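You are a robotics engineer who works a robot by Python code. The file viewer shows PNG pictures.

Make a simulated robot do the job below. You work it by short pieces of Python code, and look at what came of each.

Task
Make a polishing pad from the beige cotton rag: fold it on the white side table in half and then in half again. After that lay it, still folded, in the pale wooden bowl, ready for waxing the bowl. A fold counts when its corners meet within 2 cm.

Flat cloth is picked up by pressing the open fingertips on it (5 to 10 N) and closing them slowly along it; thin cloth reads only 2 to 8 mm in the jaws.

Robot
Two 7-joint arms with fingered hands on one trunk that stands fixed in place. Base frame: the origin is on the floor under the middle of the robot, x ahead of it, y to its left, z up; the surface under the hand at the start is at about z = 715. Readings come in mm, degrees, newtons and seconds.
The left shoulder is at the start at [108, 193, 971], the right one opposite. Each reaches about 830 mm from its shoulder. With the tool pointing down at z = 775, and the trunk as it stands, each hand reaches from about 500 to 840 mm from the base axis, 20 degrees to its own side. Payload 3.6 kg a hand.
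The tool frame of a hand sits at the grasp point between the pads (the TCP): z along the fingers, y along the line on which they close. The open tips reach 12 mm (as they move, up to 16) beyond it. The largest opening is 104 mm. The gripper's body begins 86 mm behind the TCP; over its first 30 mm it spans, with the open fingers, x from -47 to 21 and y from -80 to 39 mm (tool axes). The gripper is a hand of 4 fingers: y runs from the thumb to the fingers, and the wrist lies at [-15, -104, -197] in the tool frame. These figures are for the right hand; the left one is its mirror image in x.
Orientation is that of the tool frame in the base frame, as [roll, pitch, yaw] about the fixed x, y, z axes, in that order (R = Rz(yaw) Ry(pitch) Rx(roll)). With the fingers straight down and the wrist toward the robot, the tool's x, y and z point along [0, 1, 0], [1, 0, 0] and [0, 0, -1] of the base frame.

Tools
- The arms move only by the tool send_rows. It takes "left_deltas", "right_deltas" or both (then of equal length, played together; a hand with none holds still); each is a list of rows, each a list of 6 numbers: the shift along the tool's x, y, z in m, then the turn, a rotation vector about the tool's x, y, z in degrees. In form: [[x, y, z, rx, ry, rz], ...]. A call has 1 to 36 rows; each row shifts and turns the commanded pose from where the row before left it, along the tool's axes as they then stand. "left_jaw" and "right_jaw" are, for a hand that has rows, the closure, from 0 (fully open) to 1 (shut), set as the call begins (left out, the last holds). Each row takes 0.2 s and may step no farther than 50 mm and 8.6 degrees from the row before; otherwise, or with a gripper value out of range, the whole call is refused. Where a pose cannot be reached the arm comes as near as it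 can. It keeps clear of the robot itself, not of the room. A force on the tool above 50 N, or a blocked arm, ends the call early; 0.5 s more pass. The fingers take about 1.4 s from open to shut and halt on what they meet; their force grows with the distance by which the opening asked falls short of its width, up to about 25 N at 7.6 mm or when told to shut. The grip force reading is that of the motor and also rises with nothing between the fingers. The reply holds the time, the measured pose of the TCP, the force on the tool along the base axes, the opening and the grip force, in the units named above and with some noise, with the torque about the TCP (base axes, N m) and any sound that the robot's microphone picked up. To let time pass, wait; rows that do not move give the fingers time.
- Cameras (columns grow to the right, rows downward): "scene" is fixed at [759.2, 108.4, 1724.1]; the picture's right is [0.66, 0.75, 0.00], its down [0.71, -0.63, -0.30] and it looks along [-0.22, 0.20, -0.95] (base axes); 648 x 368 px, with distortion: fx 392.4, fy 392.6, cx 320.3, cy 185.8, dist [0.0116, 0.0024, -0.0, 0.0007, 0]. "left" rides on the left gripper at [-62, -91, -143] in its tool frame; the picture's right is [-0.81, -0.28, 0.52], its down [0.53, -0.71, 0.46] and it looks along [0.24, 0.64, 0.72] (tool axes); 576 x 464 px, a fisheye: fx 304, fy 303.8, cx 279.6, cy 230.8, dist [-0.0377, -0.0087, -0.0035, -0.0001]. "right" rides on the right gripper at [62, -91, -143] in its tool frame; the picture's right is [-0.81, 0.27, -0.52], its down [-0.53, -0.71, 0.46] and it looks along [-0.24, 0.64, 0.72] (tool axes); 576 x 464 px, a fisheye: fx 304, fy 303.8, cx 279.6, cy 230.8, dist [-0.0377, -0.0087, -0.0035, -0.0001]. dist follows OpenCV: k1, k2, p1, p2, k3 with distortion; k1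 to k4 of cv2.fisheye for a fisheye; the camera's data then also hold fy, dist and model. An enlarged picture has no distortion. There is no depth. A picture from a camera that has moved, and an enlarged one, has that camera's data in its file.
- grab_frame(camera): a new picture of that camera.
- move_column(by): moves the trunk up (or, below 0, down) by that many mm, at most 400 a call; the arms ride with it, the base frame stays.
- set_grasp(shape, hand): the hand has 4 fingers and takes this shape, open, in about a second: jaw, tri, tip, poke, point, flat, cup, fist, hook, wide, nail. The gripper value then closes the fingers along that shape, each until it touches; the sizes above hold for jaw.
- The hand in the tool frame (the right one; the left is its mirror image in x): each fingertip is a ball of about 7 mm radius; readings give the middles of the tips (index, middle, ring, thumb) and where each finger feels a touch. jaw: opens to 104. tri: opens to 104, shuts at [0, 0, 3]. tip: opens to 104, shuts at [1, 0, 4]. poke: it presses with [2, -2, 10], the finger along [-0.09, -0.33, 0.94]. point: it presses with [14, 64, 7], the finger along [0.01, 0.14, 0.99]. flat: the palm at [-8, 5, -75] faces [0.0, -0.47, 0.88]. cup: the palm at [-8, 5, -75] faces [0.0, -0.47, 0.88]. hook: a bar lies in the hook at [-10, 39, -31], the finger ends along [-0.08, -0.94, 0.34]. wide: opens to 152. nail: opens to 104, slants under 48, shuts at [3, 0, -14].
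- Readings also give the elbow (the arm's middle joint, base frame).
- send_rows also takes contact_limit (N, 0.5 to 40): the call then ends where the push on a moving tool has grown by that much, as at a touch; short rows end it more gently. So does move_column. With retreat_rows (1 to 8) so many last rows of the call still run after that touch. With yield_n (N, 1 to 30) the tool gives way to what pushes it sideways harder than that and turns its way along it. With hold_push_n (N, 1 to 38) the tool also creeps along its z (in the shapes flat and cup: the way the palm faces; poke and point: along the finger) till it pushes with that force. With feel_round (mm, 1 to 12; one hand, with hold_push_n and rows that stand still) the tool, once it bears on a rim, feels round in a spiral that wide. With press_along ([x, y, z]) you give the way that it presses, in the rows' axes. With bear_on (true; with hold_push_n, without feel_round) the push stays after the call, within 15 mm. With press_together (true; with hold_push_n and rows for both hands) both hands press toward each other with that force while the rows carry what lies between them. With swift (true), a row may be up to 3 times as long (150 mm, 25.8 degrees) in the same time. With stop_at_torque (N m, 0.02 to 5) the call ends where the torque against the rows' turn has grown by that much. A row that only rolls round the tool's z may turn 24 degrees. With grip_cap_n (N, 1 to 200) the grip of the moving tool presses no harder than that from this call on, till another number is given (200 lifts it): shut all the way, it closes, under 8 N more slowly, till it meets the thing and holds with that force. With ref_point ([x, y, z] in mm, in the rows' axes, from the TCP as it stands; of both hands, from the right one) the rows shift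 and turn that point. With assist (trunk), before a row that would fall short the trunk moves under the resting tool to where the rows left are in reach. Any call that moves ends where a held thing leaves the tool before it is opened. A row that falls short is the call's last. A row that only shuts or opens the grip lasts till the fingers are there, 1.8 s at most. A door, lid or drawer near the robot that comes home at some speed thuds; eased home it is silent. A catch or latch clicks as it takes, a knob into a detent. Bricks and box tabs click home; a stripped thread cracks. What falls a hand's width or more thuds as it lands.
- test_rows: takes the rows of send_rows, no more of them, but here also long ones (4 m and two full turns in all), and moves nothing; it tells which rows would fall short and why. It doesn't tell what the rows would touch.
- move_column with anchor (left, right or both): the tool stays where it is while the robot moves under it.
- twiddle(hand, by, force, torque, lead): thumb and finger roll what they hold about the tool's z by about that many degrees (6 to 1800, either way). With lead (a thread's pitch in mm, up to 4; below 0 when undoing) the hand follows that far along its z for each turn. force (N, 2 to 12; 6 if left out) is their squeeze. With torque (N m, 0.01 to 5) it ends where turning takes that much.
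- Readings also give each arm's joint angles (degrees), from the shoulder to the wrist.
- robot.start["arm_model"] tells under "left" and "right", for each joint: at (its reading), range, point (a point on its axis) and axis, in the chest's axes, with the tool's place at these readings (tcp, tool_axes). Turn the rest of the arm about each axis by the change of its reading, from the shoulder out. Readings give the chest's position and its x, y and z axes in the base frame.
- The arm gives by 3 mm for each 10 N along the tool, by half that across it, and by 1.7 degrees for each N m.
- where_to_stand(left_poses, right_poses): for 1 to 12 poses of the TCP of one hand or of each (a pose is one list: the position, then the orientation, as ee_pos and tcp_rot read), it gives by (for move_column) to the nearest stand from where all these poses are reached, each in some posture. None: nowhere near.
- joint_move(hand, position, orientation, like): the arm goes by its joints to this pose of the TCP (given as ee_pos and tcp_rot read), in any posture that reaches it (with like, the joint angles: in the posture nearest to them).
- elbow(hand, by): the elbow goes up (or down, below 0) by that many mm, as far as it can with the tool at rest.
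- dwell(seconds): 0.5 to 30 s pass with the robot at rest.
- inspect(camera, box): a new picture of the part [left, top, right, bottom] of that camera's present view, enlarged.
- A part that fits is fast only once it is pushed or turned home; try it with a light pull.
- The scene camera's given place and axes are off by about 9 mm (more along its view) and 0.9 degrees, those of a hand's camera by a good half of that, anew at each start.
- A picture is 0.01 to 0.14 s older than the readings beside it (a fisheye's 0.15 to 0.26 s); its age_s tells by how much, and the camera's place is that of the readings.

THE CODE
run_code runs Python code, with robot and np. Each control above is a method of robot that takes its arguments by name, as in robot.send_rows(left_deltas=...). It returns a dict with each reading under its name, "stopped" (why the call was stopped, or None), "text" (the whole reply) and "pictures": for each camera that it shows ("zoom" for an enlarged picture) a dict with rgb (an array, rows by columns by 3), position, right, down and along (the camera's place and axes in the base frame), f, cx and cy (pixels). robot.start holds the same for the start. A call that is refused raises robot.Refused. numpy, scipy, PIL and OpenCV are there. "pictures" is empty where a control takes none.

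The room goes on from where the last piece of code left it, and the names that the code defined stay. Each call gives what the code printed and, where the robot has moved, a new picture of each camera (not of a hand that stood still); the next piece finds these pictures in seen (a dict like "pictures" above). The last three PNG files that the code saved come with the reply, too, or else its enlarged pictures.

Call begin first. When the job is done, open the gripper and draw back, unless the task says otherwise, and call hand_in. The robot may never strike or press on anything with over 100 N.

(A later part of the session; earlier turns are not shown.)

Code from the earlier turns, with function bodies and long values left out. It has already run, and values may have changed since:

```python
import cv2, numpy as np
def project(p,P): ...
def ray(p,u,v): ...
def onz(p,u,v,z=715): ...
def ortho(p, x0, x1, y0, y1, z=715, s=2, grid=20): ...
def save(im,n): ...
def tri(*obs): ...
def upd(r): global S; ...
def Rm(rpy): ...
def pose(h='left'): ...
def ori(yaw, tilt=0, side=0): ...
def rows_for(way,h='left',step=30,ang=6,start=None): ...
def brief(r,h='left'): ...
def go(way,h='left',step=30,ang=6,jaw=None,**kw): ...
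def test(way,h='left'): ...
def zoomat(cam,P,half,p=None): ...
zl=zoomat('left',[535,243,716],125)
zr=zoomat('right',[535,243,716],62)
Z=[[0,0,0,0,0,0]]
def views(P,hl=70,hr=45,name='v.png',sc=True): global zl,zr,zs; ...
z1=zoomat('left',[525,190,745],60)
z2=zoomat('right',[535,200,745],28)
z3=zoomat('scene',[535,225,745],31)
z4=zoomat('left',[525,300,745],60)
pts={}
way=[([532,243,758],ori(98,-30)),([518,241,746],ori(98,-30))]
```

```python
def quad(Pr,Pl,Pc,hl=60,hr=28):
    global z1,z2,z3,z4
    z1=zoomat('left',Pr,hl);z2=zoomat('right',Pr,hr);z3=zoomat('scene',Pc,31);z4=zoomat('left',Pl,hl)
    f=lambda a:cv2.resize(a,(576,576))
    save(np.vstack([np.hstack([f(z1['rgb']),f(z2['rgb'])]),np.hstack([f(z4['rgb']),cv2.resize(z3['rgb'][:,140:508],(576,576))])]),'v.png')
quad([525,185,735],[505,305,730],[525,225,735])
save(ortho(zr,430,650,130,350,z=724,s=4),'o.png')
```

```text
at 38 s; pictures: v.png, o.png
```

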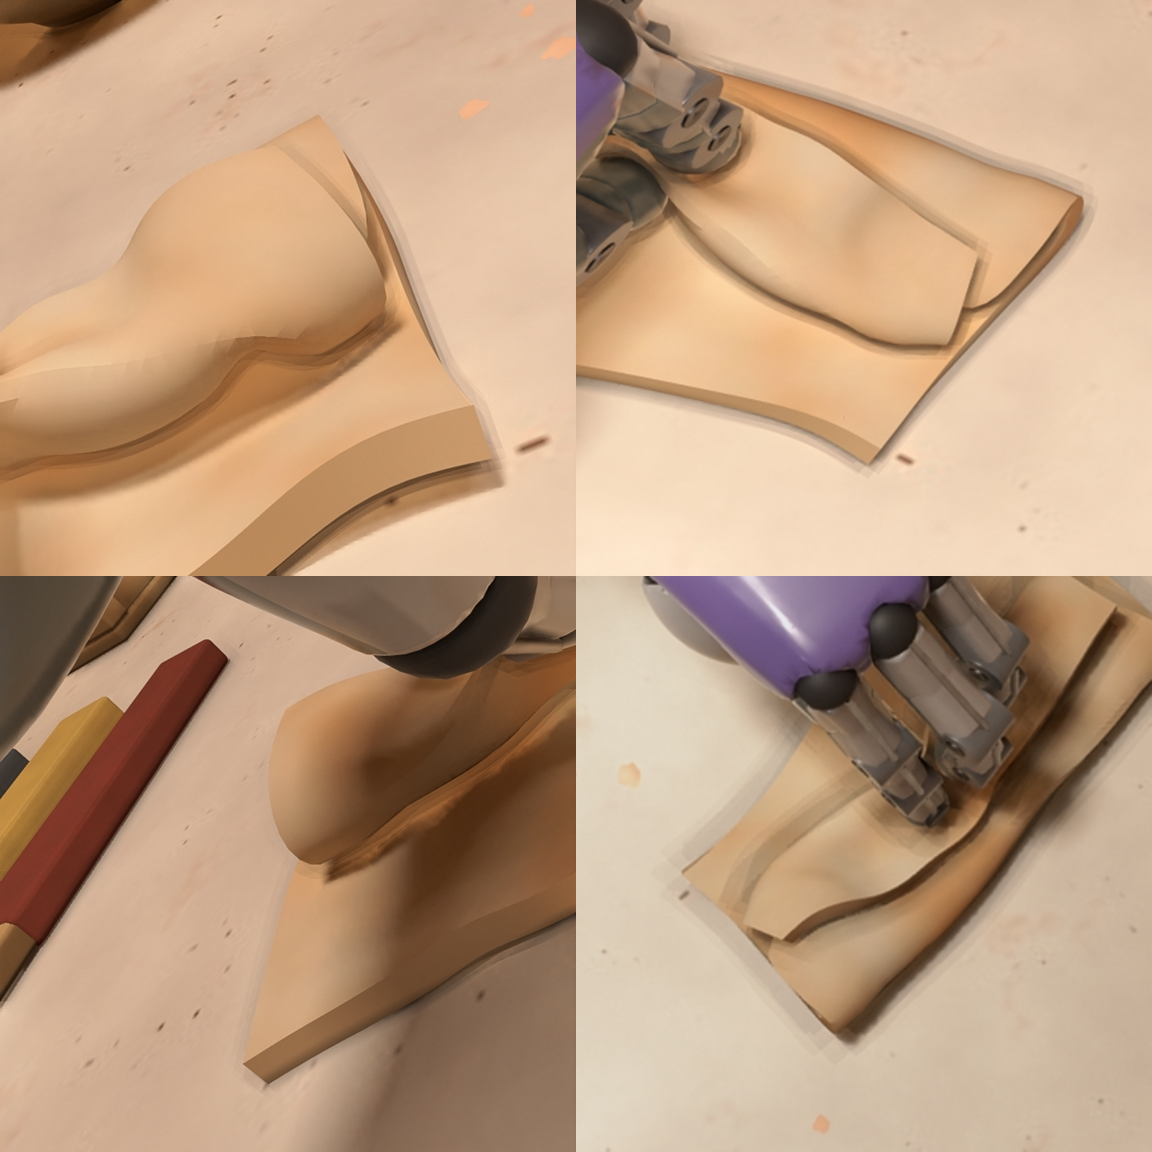

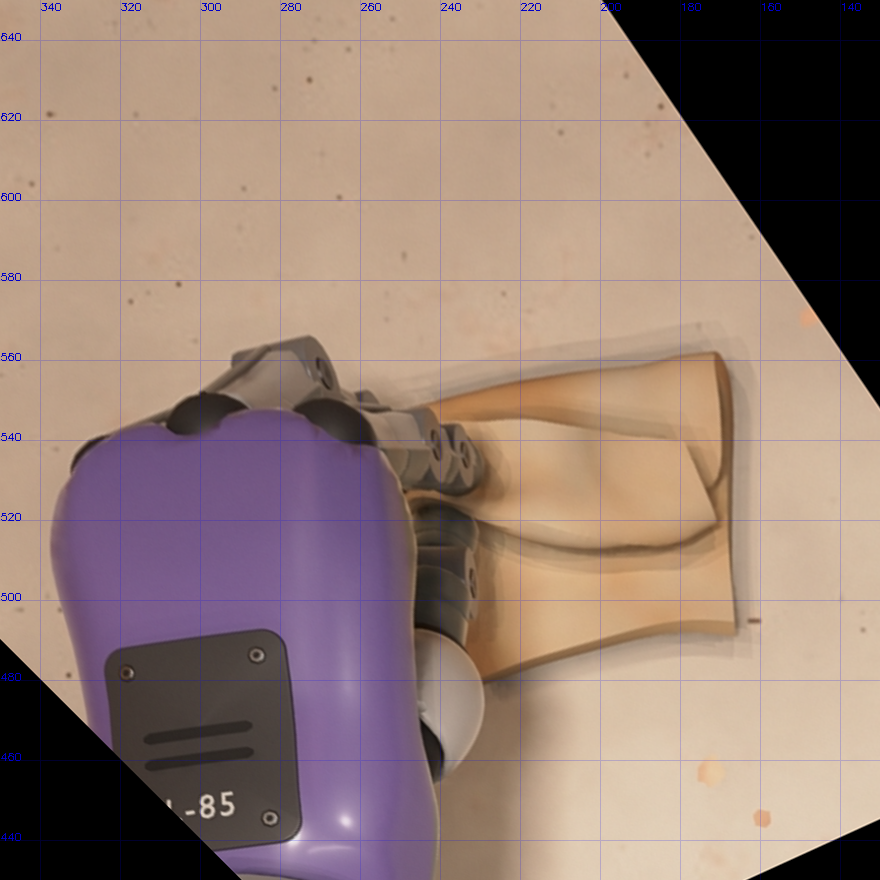

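```python
r=upd(robot.send_rows(left_deltas=Z*4,left_jaw=0.8));brief(r)
views([530,238,735],120,50,'v1.png')
r=go([([500,239,770],ori(98,-30)),([470,260,810],ori(98,-20))],step=5)
views([530,238,730],110,50,'v2.png')
```

```text
t 39.9 None pos [517.4, 239.7, 744.7] rot [149.9, 0.0, 97.9] F [-0.2, 0.5, -0.5] w 21.2 g 0.3
t 40.6 None pos [516.4, 239.3, 748.6] rot [149.9, 0.0, 97.9] F [0.2, -0.2, 0.1] w 21.2 g 0.1
at 41 s; pictures: scene, left, v1.png, v2.png
```

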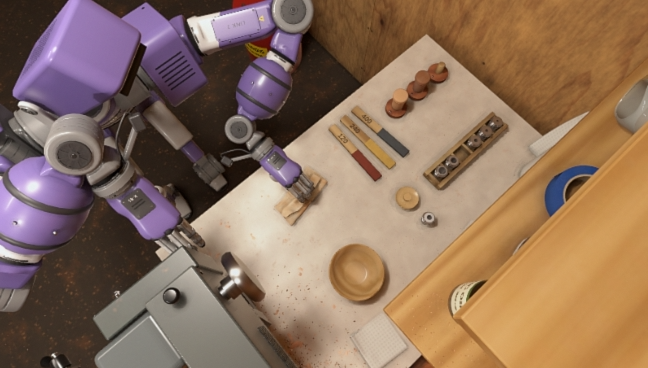

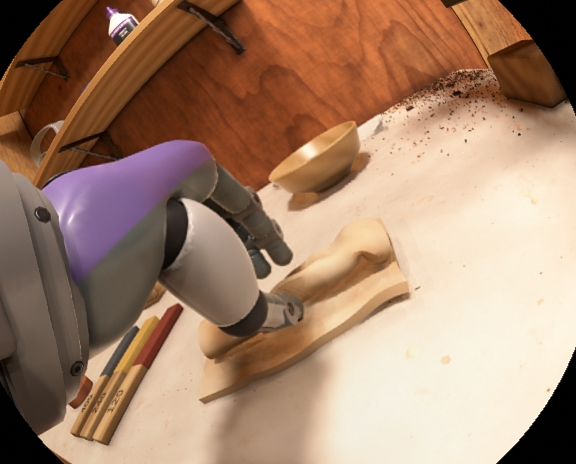

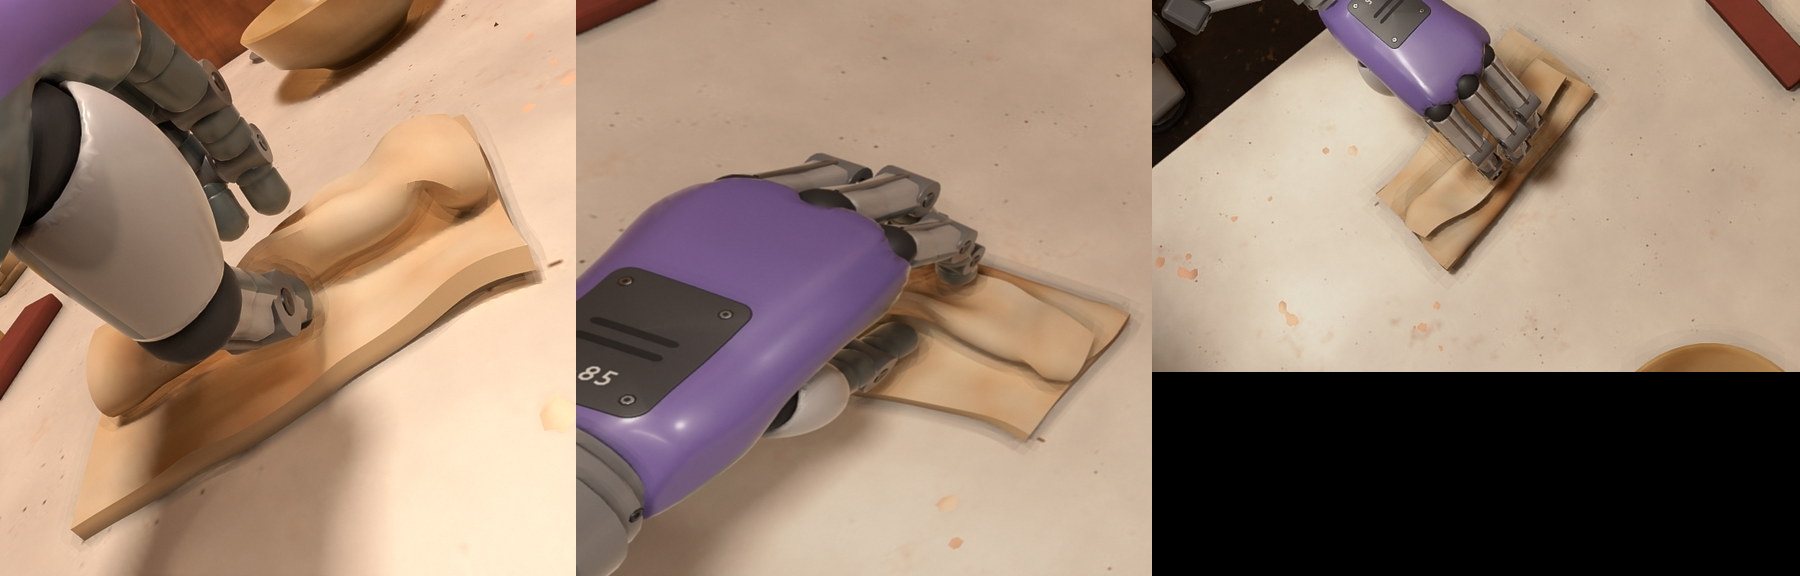

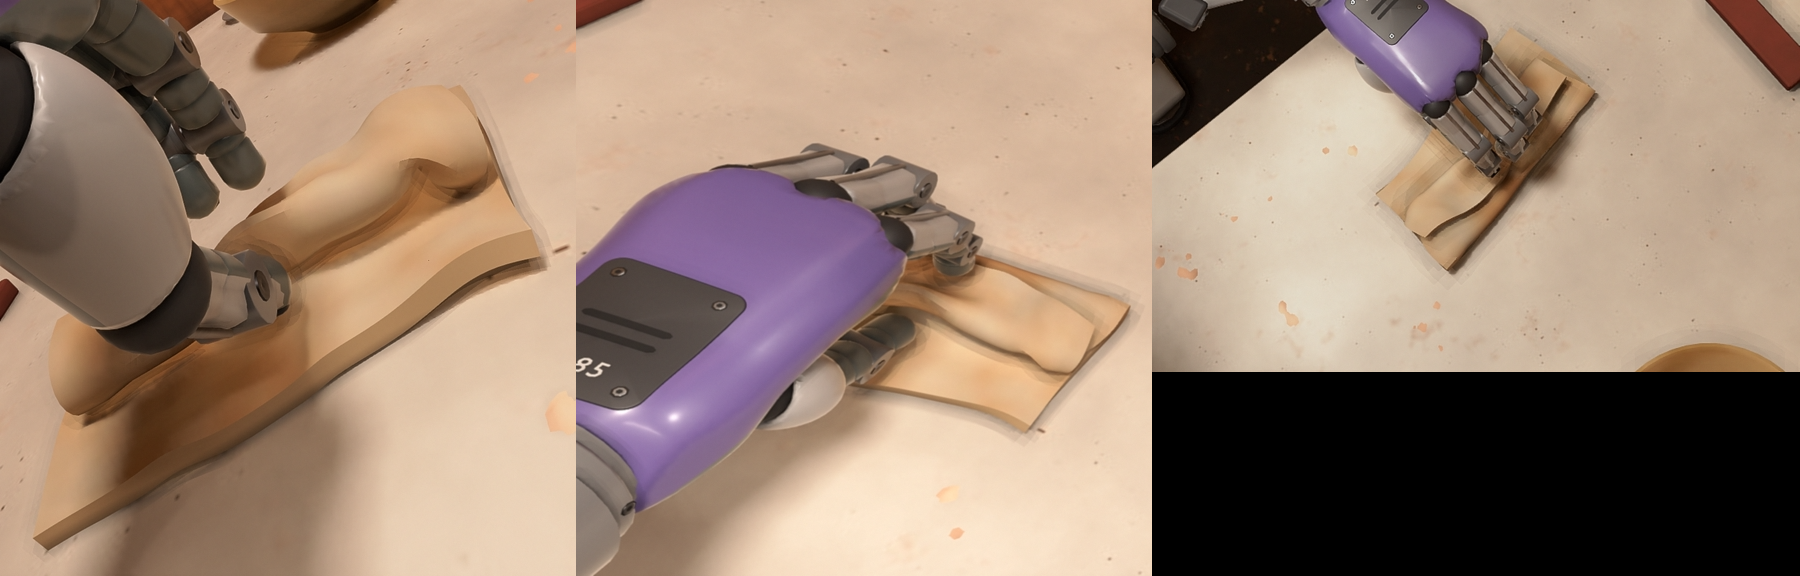

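```python
print(r['text'][-500:])
r=go([([500,239,770],ori(98,-30)),([470,280,810],ori(98,-10))],step=8)
print(r['text'][-300:])
views([530,238,730],100,45,'v2.png')
```

```text
01, 0.02]
right_grip_width: 103.5
right_grasp_force: 0.0
right_shape: jaw
right_fingertips: [[6.9, 58.0, 2.5], [-10.8, 59.3, 3.3], [-28.2, 59.0, -0.3], [0.0, -59.1, 2.6]]
right_joint angles: [150.9, 17.7, -62.2, 103.6, -100.3, 115.3, -100.1]
right_elbow: [388.5, -262.0, 1093.9]
left joints allow a turn about the tool's z of: [340.0, -70.0]
trunk travel left (down, up): [-197.0, 339.0]
chest position: [94.8, -0.4, 981.9]
chest axes: [[0.7704, 0.0, -0.6376], [0.0, 1.0, 0.0], [0.6376, 0.0, 0.7704]]
t 41.1 None pos [516.6, 239.7, 750.8] rot [149.8, 0.0, 97.9] F [0.0, 0.0, 0.8] w 21.2 g 0.1
7.7, -62.2, 103.6, -100.3, 115.3, -100.1]
right_elbow: [388.5, -262.0, 1093.9]
left joints allow a turn about the tool's z of: [340.0, -70.0]
trunk travel left (down, up): [-197.0, 339.0]
chest position: [94.8, -0.4, 981.9]
chest axes: [[0.7704, 0.0, -0.6375], [0.0, 1.0, 0.0], [0.6375, 0.0, 0.7704]]
at 41 s; pictures: scene, v2.png
```

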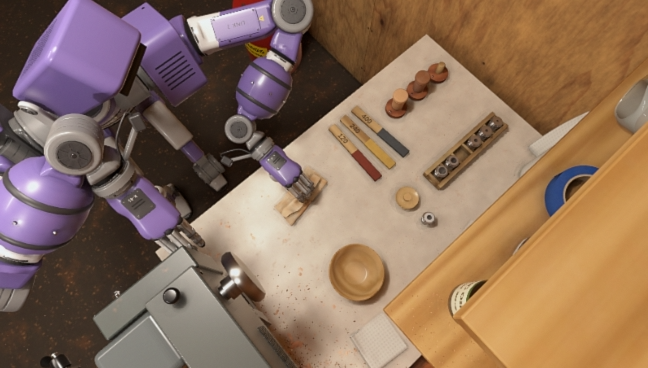

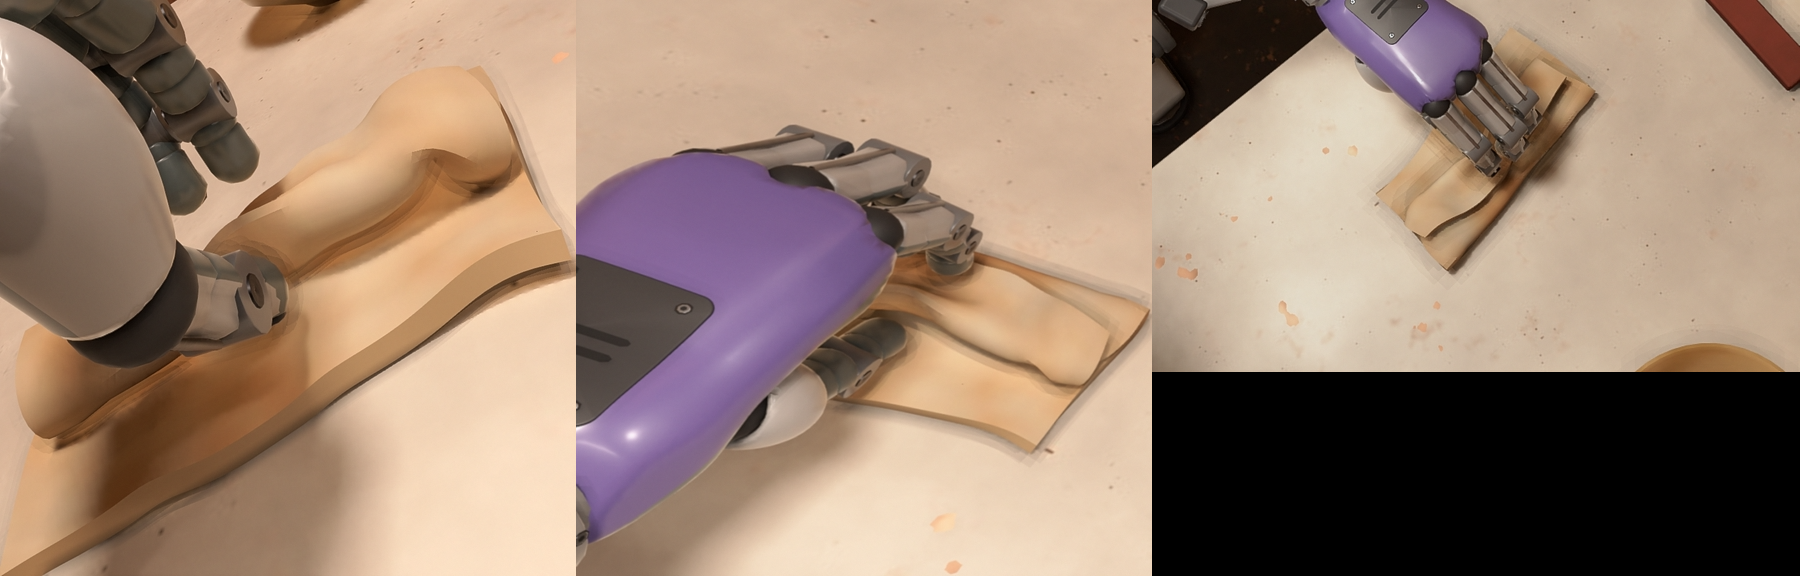

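```python
print(r['text'])
print([k for k in r.keys()])
print(test([([500,239,770],ori(98,-30)),([470,280,810],ori(98,-10))]))
print(test([([516,239,790],ori(98,-30))]))
print(np.round(rows_for([([500,239,770],ori(98,-30))],step=8),4))
```

```text
t: 41.1
left_ee_pos: [516.6, 239.7, 750.8]
left_tcp_rot: [149.8, 0.0, 97.9]
left_wrist_force: [0.0, 0.0, 0.8]
left_moment: [-0.03, 0.01, 0.05]
left_grip_width: 21.2
left_grasp_force: 0.1
left_shape: jaw
left_fingertips: [[-6.5, 18.6, 3.8], [10.9, 18.2, 4.1], [27.7, 17.7, 0.5], [0.1, -18.9, 2.4]]
left_joint angles: [-30.3, 112.2, 40.4, 143.9, -1.9, -77.0, 110.6]
left_elbow: [247.2, 473.5, 994.4]
left hand out of reach, approached as far as the arm can: row 1 (row 1: joint 4 at its end (1 is at the shoulder); short by 6.0 mm and 0.0 degrees)
right_ee_pos: [481.6, 6.1, 1034.9]
right_tcp_rot: [-180.0, 0.0, 90.1]
right_wrist_force: [-0.7, 0.1, 0.8]
right_moment: [-0.01, 0.05, 0.0]
right_grip_width: 103.5
right_grasp_force: 0.1
right_shape: jaw
right_fingertips: [[6.9, 58.0, 2.5], [-10.8, 59.3, 3.3], [-28.2, 59.0, -0.3], [0.0, -59.1, 2.6]]
right_joint angles: [150.9, 17.7, -62.2, 103.6, -100.3, 115.3, -100.1]
right_elbow: [388.5, -262.0, 1093.9]
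left joints allow a turn about the tool's z of: [340.0, -70.0]
trunk travel left (down, up): [-197.0, 339.0]
chest position: [94.8, -0.4, 981.9]
chest axes: [[0.7704, 0.0, -0.6375], [0.0, 1.0, 0.0], [0.6375, 0.0, 0.7704]]
['stopped', 'text', 't', 'left_ee_pos', 'left_tcp_rot', 'left_wrist_force', 'left_moment', 'left_grip_width', 'left_grasp_force', 'left_shape', 'left_fingertips', 'left_joint angles', 'left_elbow', 'left hand out of reach, approached as far as the arm can', 'right_ee_pos', 'right_tcp_rot', 'right_wrist_force', 'right_moment', 'right_grip_width', 'right_grasp_force', 'right_shape', 'right_fingertips', 'right_joint angles', 'right_elbow', "left joints allow a turn about the tool's z of", 'trunk travel left (down, up)', 'chest position', 'chest axes', 'pictures']
left hand would fall short: row 1, 2 (row 1: joint 4 at its end (1 is at the shoulder); short by 26.0 mm and 0.0 degrees; the last pose is in reach with the trunk moved by 50.0 mm; with assist the robot looks for a place from which the rows are in reach)
left fingertips at the last pose, as now bent (base frame): [[489.0, 276.0, 808.0], [487.0, 293.0, 808.0], [484.0, 310.0, 812.0], [452.0, 277.0, 803.0]]
left hand would fall short: row 1 (row 1: joint 4 at its end (1 is at the shoulder); short by 38.0 mm and 0.0 degrees; the last pose is in reach with the trunk moved by 50.0 mm; with assist the robot looks for a place from which the rows are in reach)
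left fingertips at the last pose, as now bent (base frame): [[535.0, 235.0, 794.0], [532.0, 252.0, 794.0], [528.0, 269.0, 798.0], [501.0, 237.0, 777.0]]
[[ 0.0004 -0.0012 -0.0062  0.05    0.0125 -0.0216]
 [ 0.0004 -0.0012 -0.0062  0.05    0.0125 -0.0216]
 [ 0.0004 -0.0012 -0.0062  0.05    0.0125 -0.0216]
 [ 0.0004 -0.0012 -0.0062  0.05    0.0125 -0.0216]]
at 41 s; pictures: scene
```

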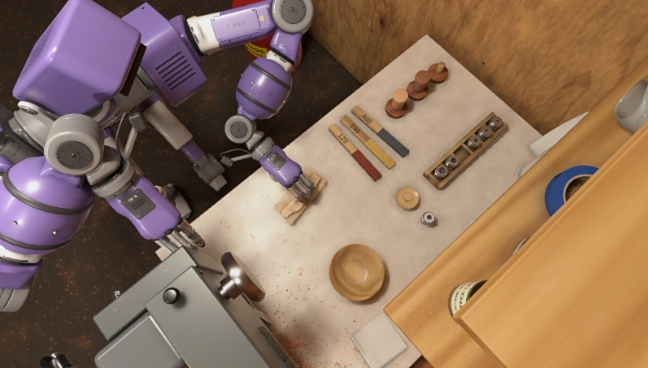

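```python
def brief(r,h='left'):
    print('t',r.get('t'),r.get('stopped'),'pos',r[h+'_ee_pos'],'rot',r[h+'_tcp_rot'],'F',r[h+'_wrist_force'],'w',r[h+'_grip_width'],'g',r[h+'_grasp_force'],[(k,v) for k,v in r.items() if 'reach' in k or 'touch' in k or 'sound' in k])
way=[([517,240,765],ori(98,-20)),([520,250,790],ori(95,-5)),([500,320,810],ori(90,0))]
t=test(way);print(t)
if 'every row' in t:
    r=go(way,step=8,ang=4)
    views([525,238,730],85,45,'v2.png')
    save(np.hstack([ortho(q,430,650,130,350,z=724,s=3) for q in (zl,zr)]),'o.png')
```

```text
every row is in reach
left fingertips at the last pose, as now bent (base frame): [[518.0, 314.0, 805.0], [518.0, 331.0, 805.0], [518.0, 348.0, 809.0], [481.0, 319.0, 806.0]]
t 44.9 None pos [499.1, 318.9, 808.3] rot [-179.6, -0.1, 90.5] F [-1.2, 0.3, 0.5] w 21.2 g 0.0 []
at 45 s; pictures: scene, left, v2.png, o.png
```

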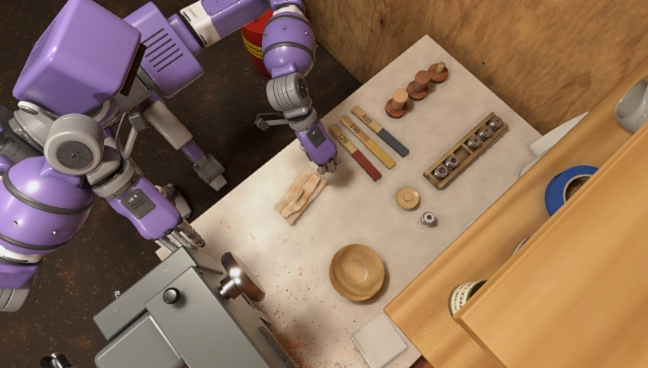

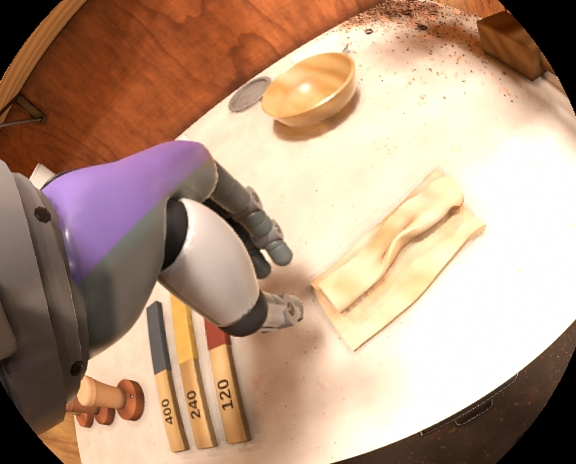

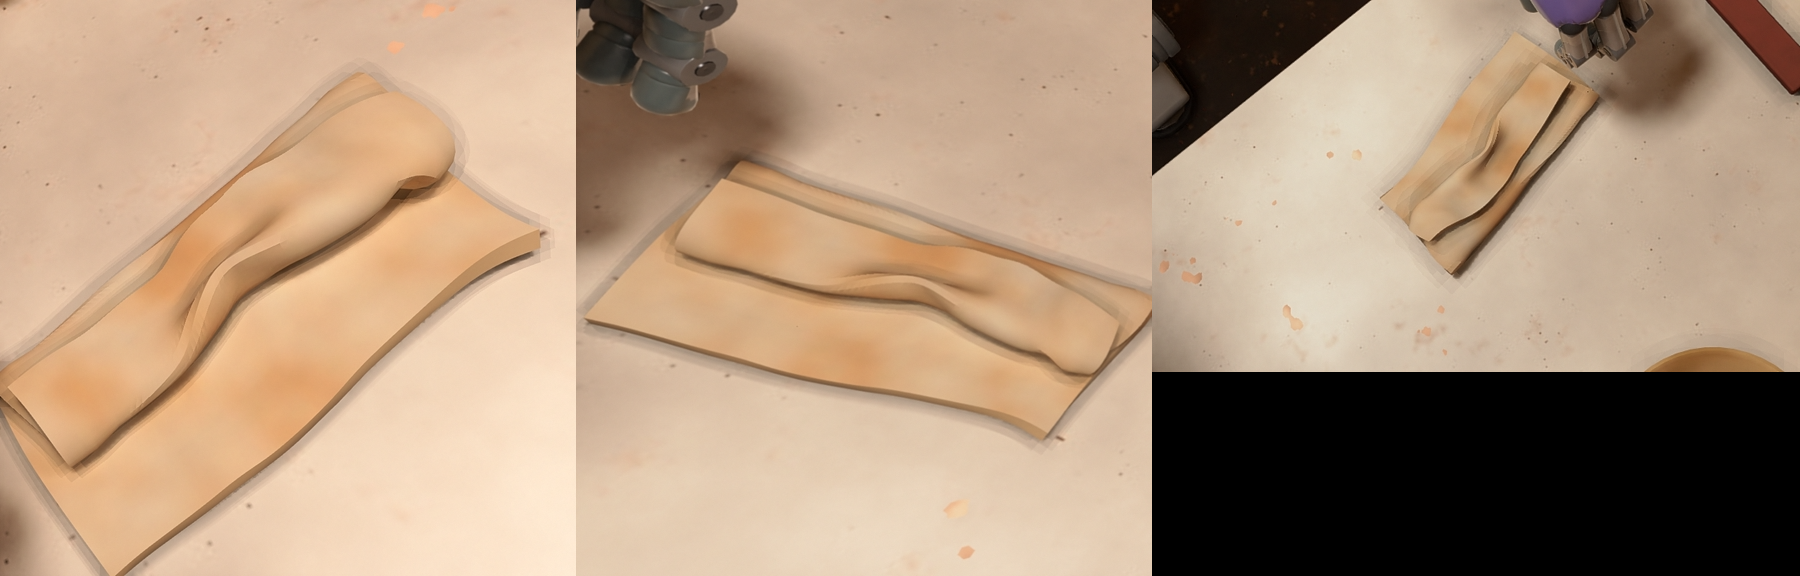

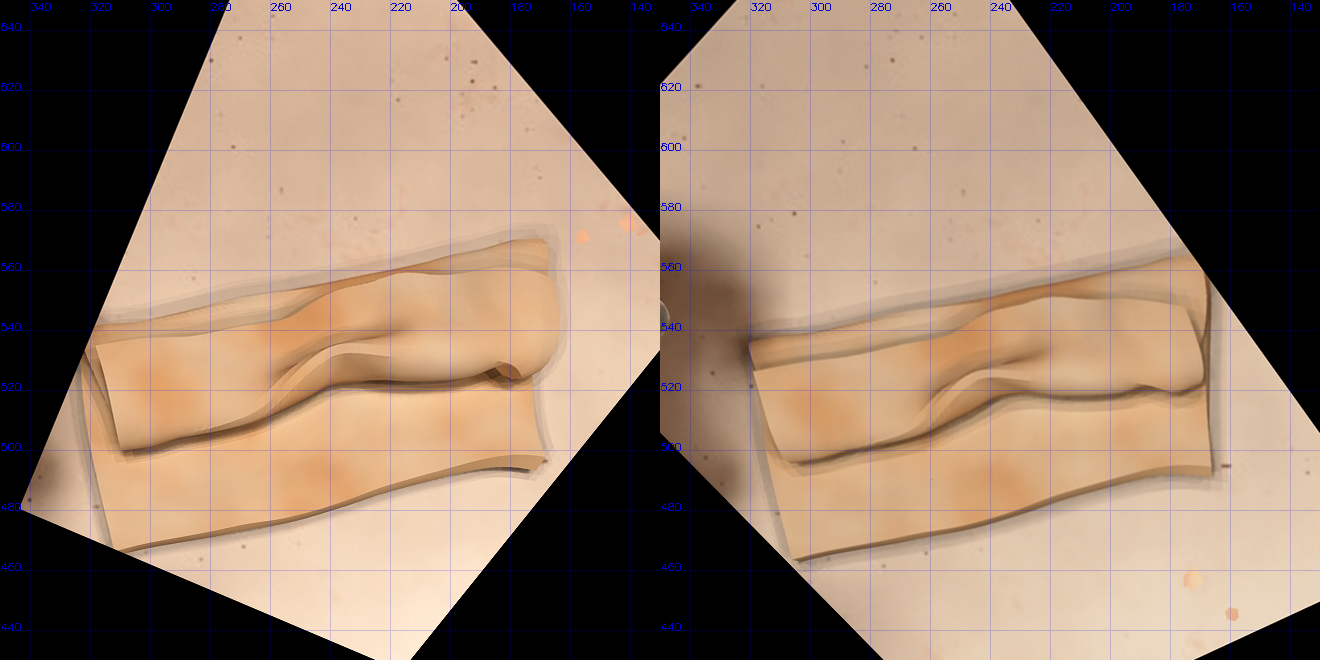

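```python
print('CL',tri((zl,9,387),(zr,146,179)))
print('BL',tri((zl,73,466),(zr,103,254)))
print('CR',tri((zl,385,91),(zr,543,318)))
print('NL',tri((zl,116,575),(zr,10,319)))
print('NR',tri((zl,539,232),(zr,470,431)))
z3=zoomat('scene',[525,240,725],31)
save(cv2.resize(z3['rgb'],None,fx=2.5,fy=2.5,interpolation=cv2.INTER_CUBIC),'s.png')
quad([535,190,735],[515,300,730],[525,240,725],45,25)
```

```text
CL (array([523.1, 311.4, 740.8]), [2.5, 2.5])
BL (array([498.1, 307.8, 722. ]), [2.7, 2.7])
CR (array([545.9, 173.6, 740.3]), [2.2, 2.2])
NL (array([467.8, 313.1, 710.4]), [2.1, 2.1])
NR (array([496.6, 168. , 722. ]), [1.1, 1.1])
at 45 s; pictures: s.png, v.png
```

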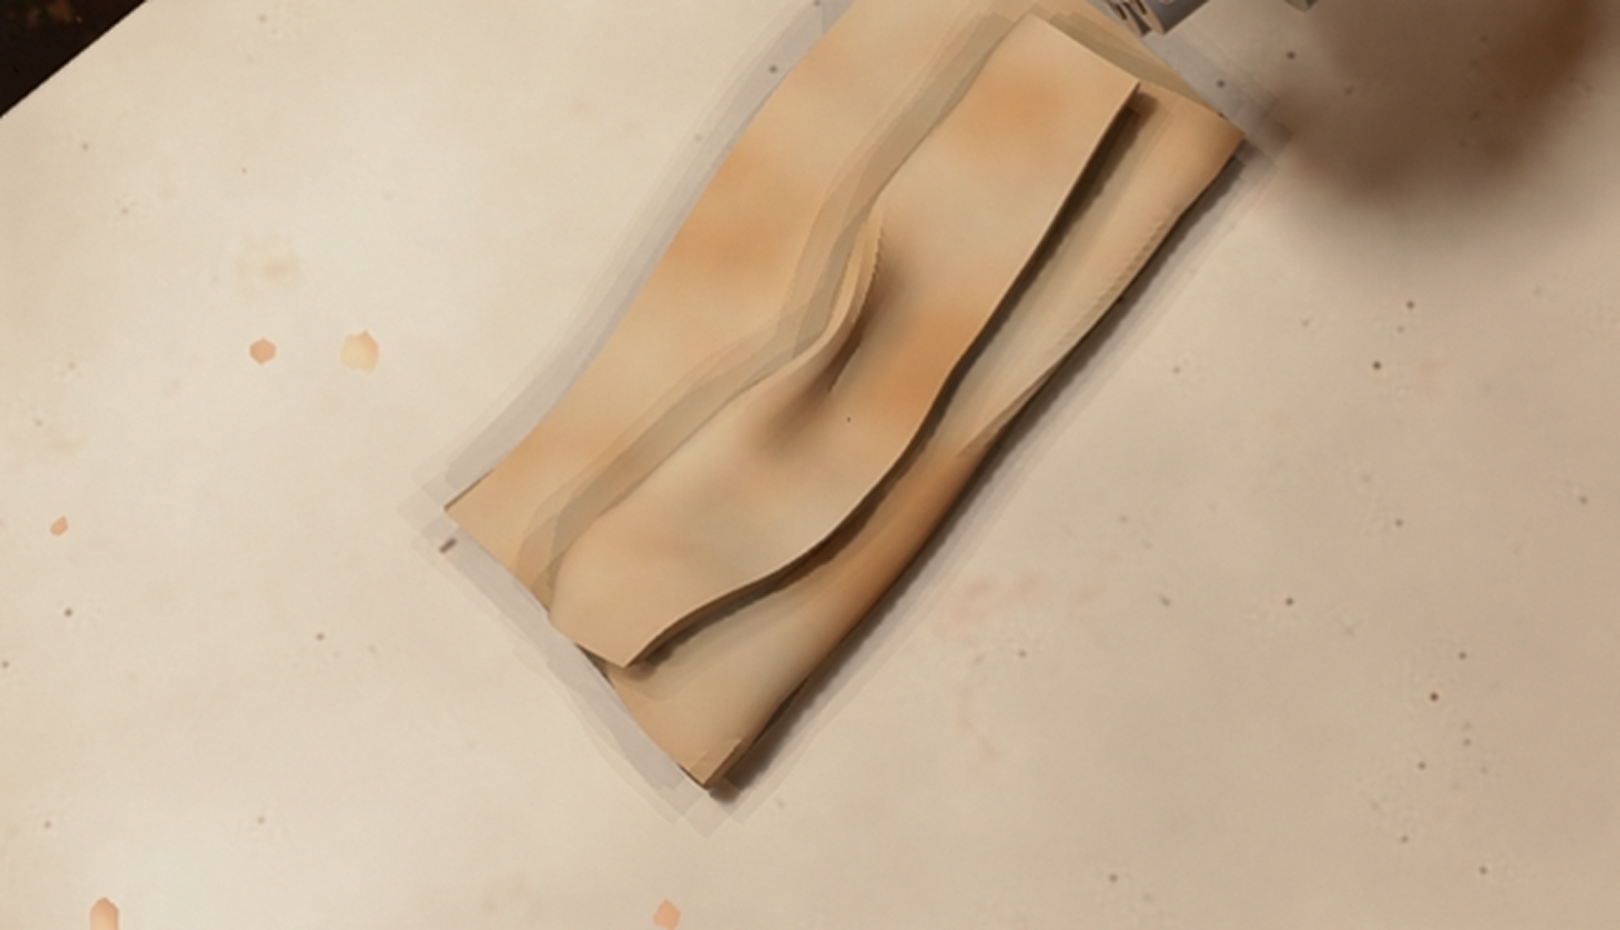

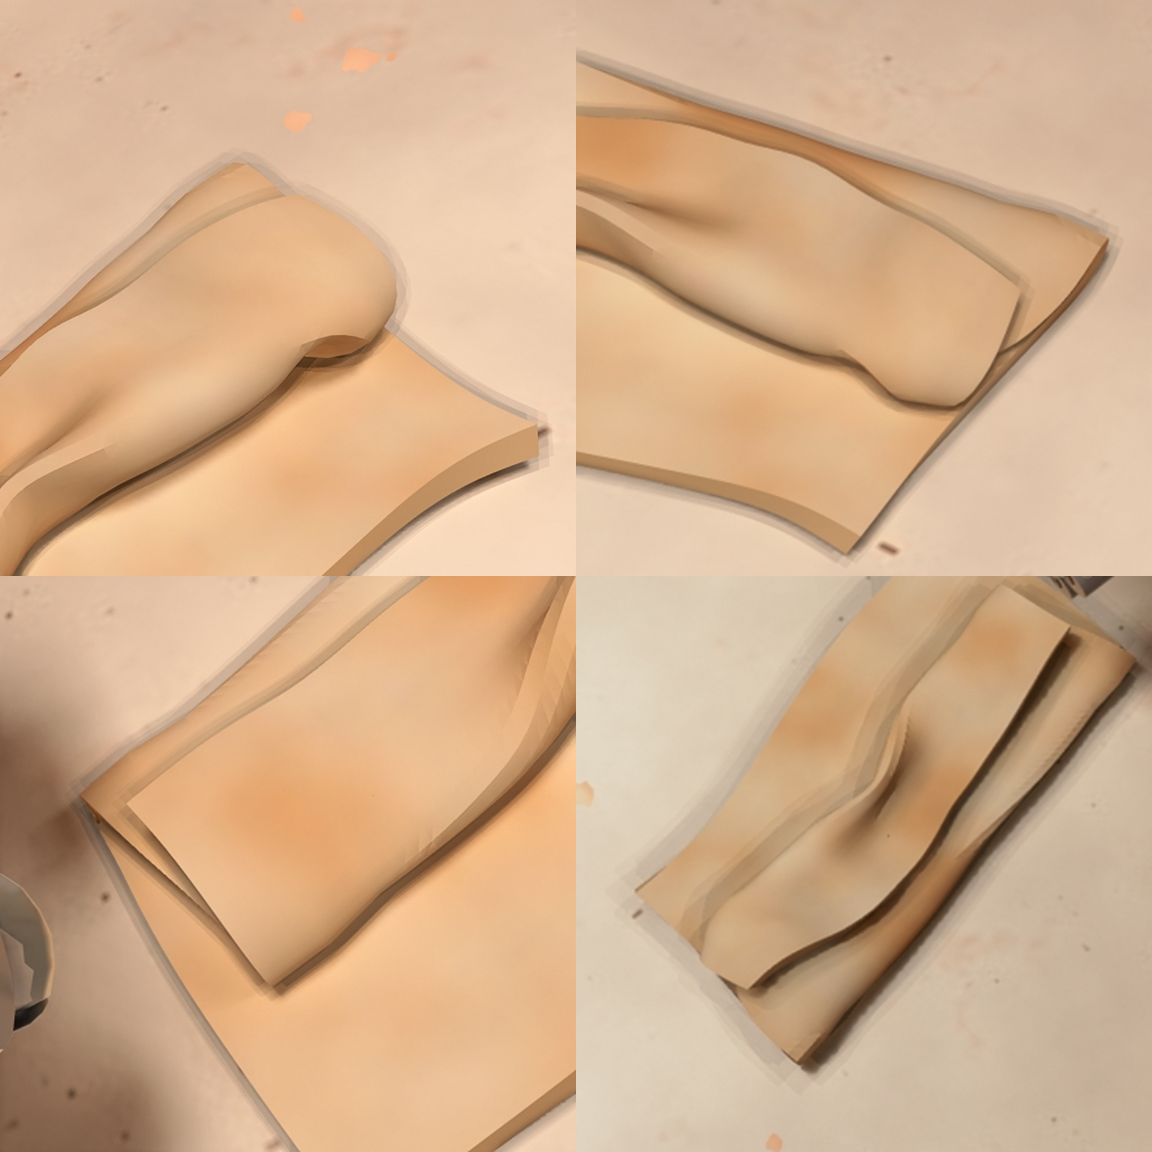

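```python
CAL=[]
def calshot(P=[525,240,720],hl=130):
    q=zoomat('left',P,hl);p,R=pose();CAL.append(dict(cam='left',pic=q,p=p,R=R));return q
calshot()
ims=[]
for P,o in [([580,320,820],ori(90)),([600,330,800],ori(45)),([620,300,800],ori(10,-25)),([630,270,800],ori(10,-45))]:
    t=test([(P,o)])
    if 'every row' not in t: print(P,t);continue
    go([(P,o)],step=20);upd(robot.dwell(seconds=0.5))
    q=calshot();ims.append(zoomat('left',[525,250,725],80)['rgb'])
save(np.hstack([cv2.resize(i,(576,576)) for i in ims]),'v.png')
```

```text
t 46.4 None pos [581.5, 319.6, 821.8] rot [180.0, 0.0, 89.9] F [-0.8, -0.6, -0.4] w 21.2 g 0.1 []
t 48.9 None pos [600.4, 330.5, 799.5] rot [179.9, -0.1, 44.6] F [-0.4, 0.2, -0.7] w 21.2 g 0.1 []
t 51.5 None pos [618.3, 300.5, 801.1] rot [155.1, 0.1, 10.0] F [-1.0, 0.5, -0.3] w 21.2 g 0.0 []
t 53.4 None pos [630.5, 270.0, 802.8] rot [135.4, -0.2, 10.0] F [0.0, 0.4, 0.5] w 21.2 g 0.0 []
at 54 s; pictures: scene, left
```

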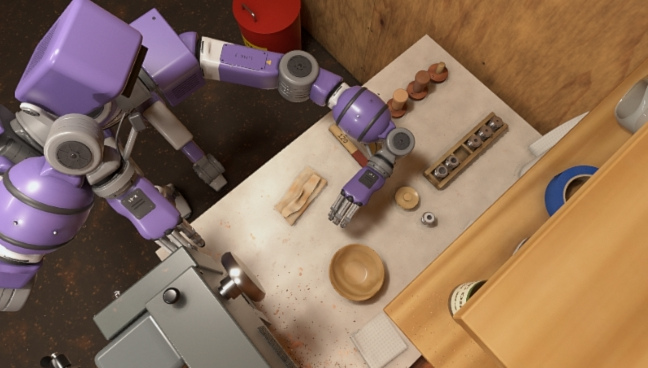

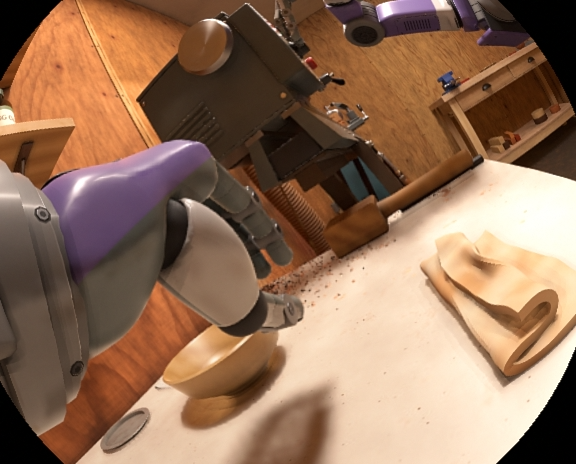

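View /workdir/runs/start0/v.png

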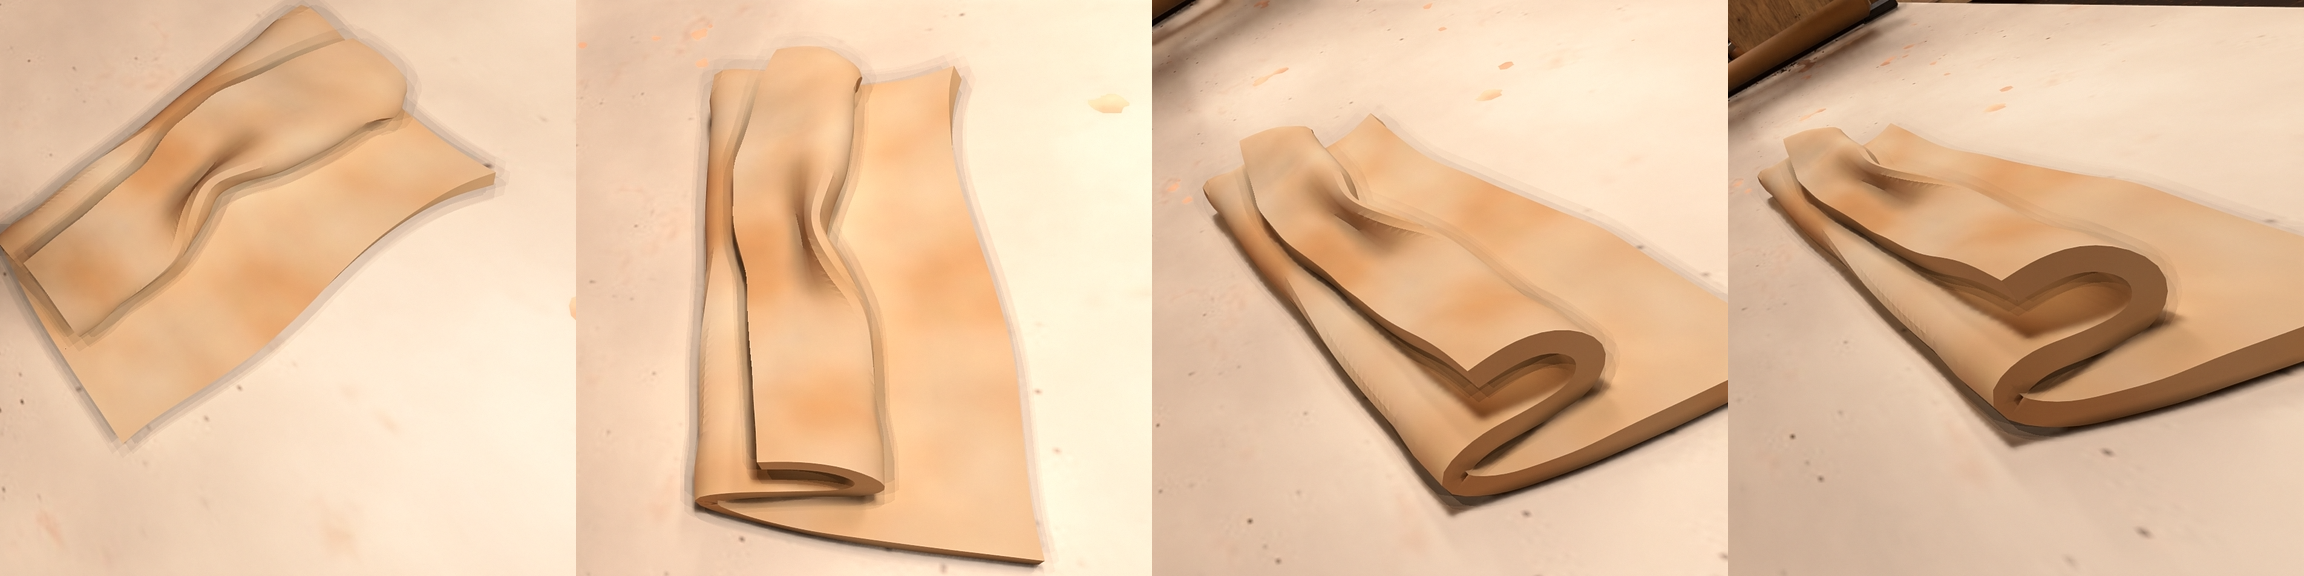

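```python
save(cv2.resize(ims[-1],None,fx=2,fy=2,interpolation=cv2.INTER_CUBIC),'side.png')
zr=zoomat('right',[560,220,716],90);zs=zoomat('scene',[560,220,716],70)
pics=[c['pic'] for c in CAL]+[zr,zs]
o=[ortho(q,400,720,60,400,z=715,s=1.4,grid=0) for q in pics]
o.append(o[-1]*0)
save(np.vstack([np.hstack(o[:4]),np.hstack(o[4:8])]),'o.png')
```

```text
at 54 s; pictures: side.png, o.png
```

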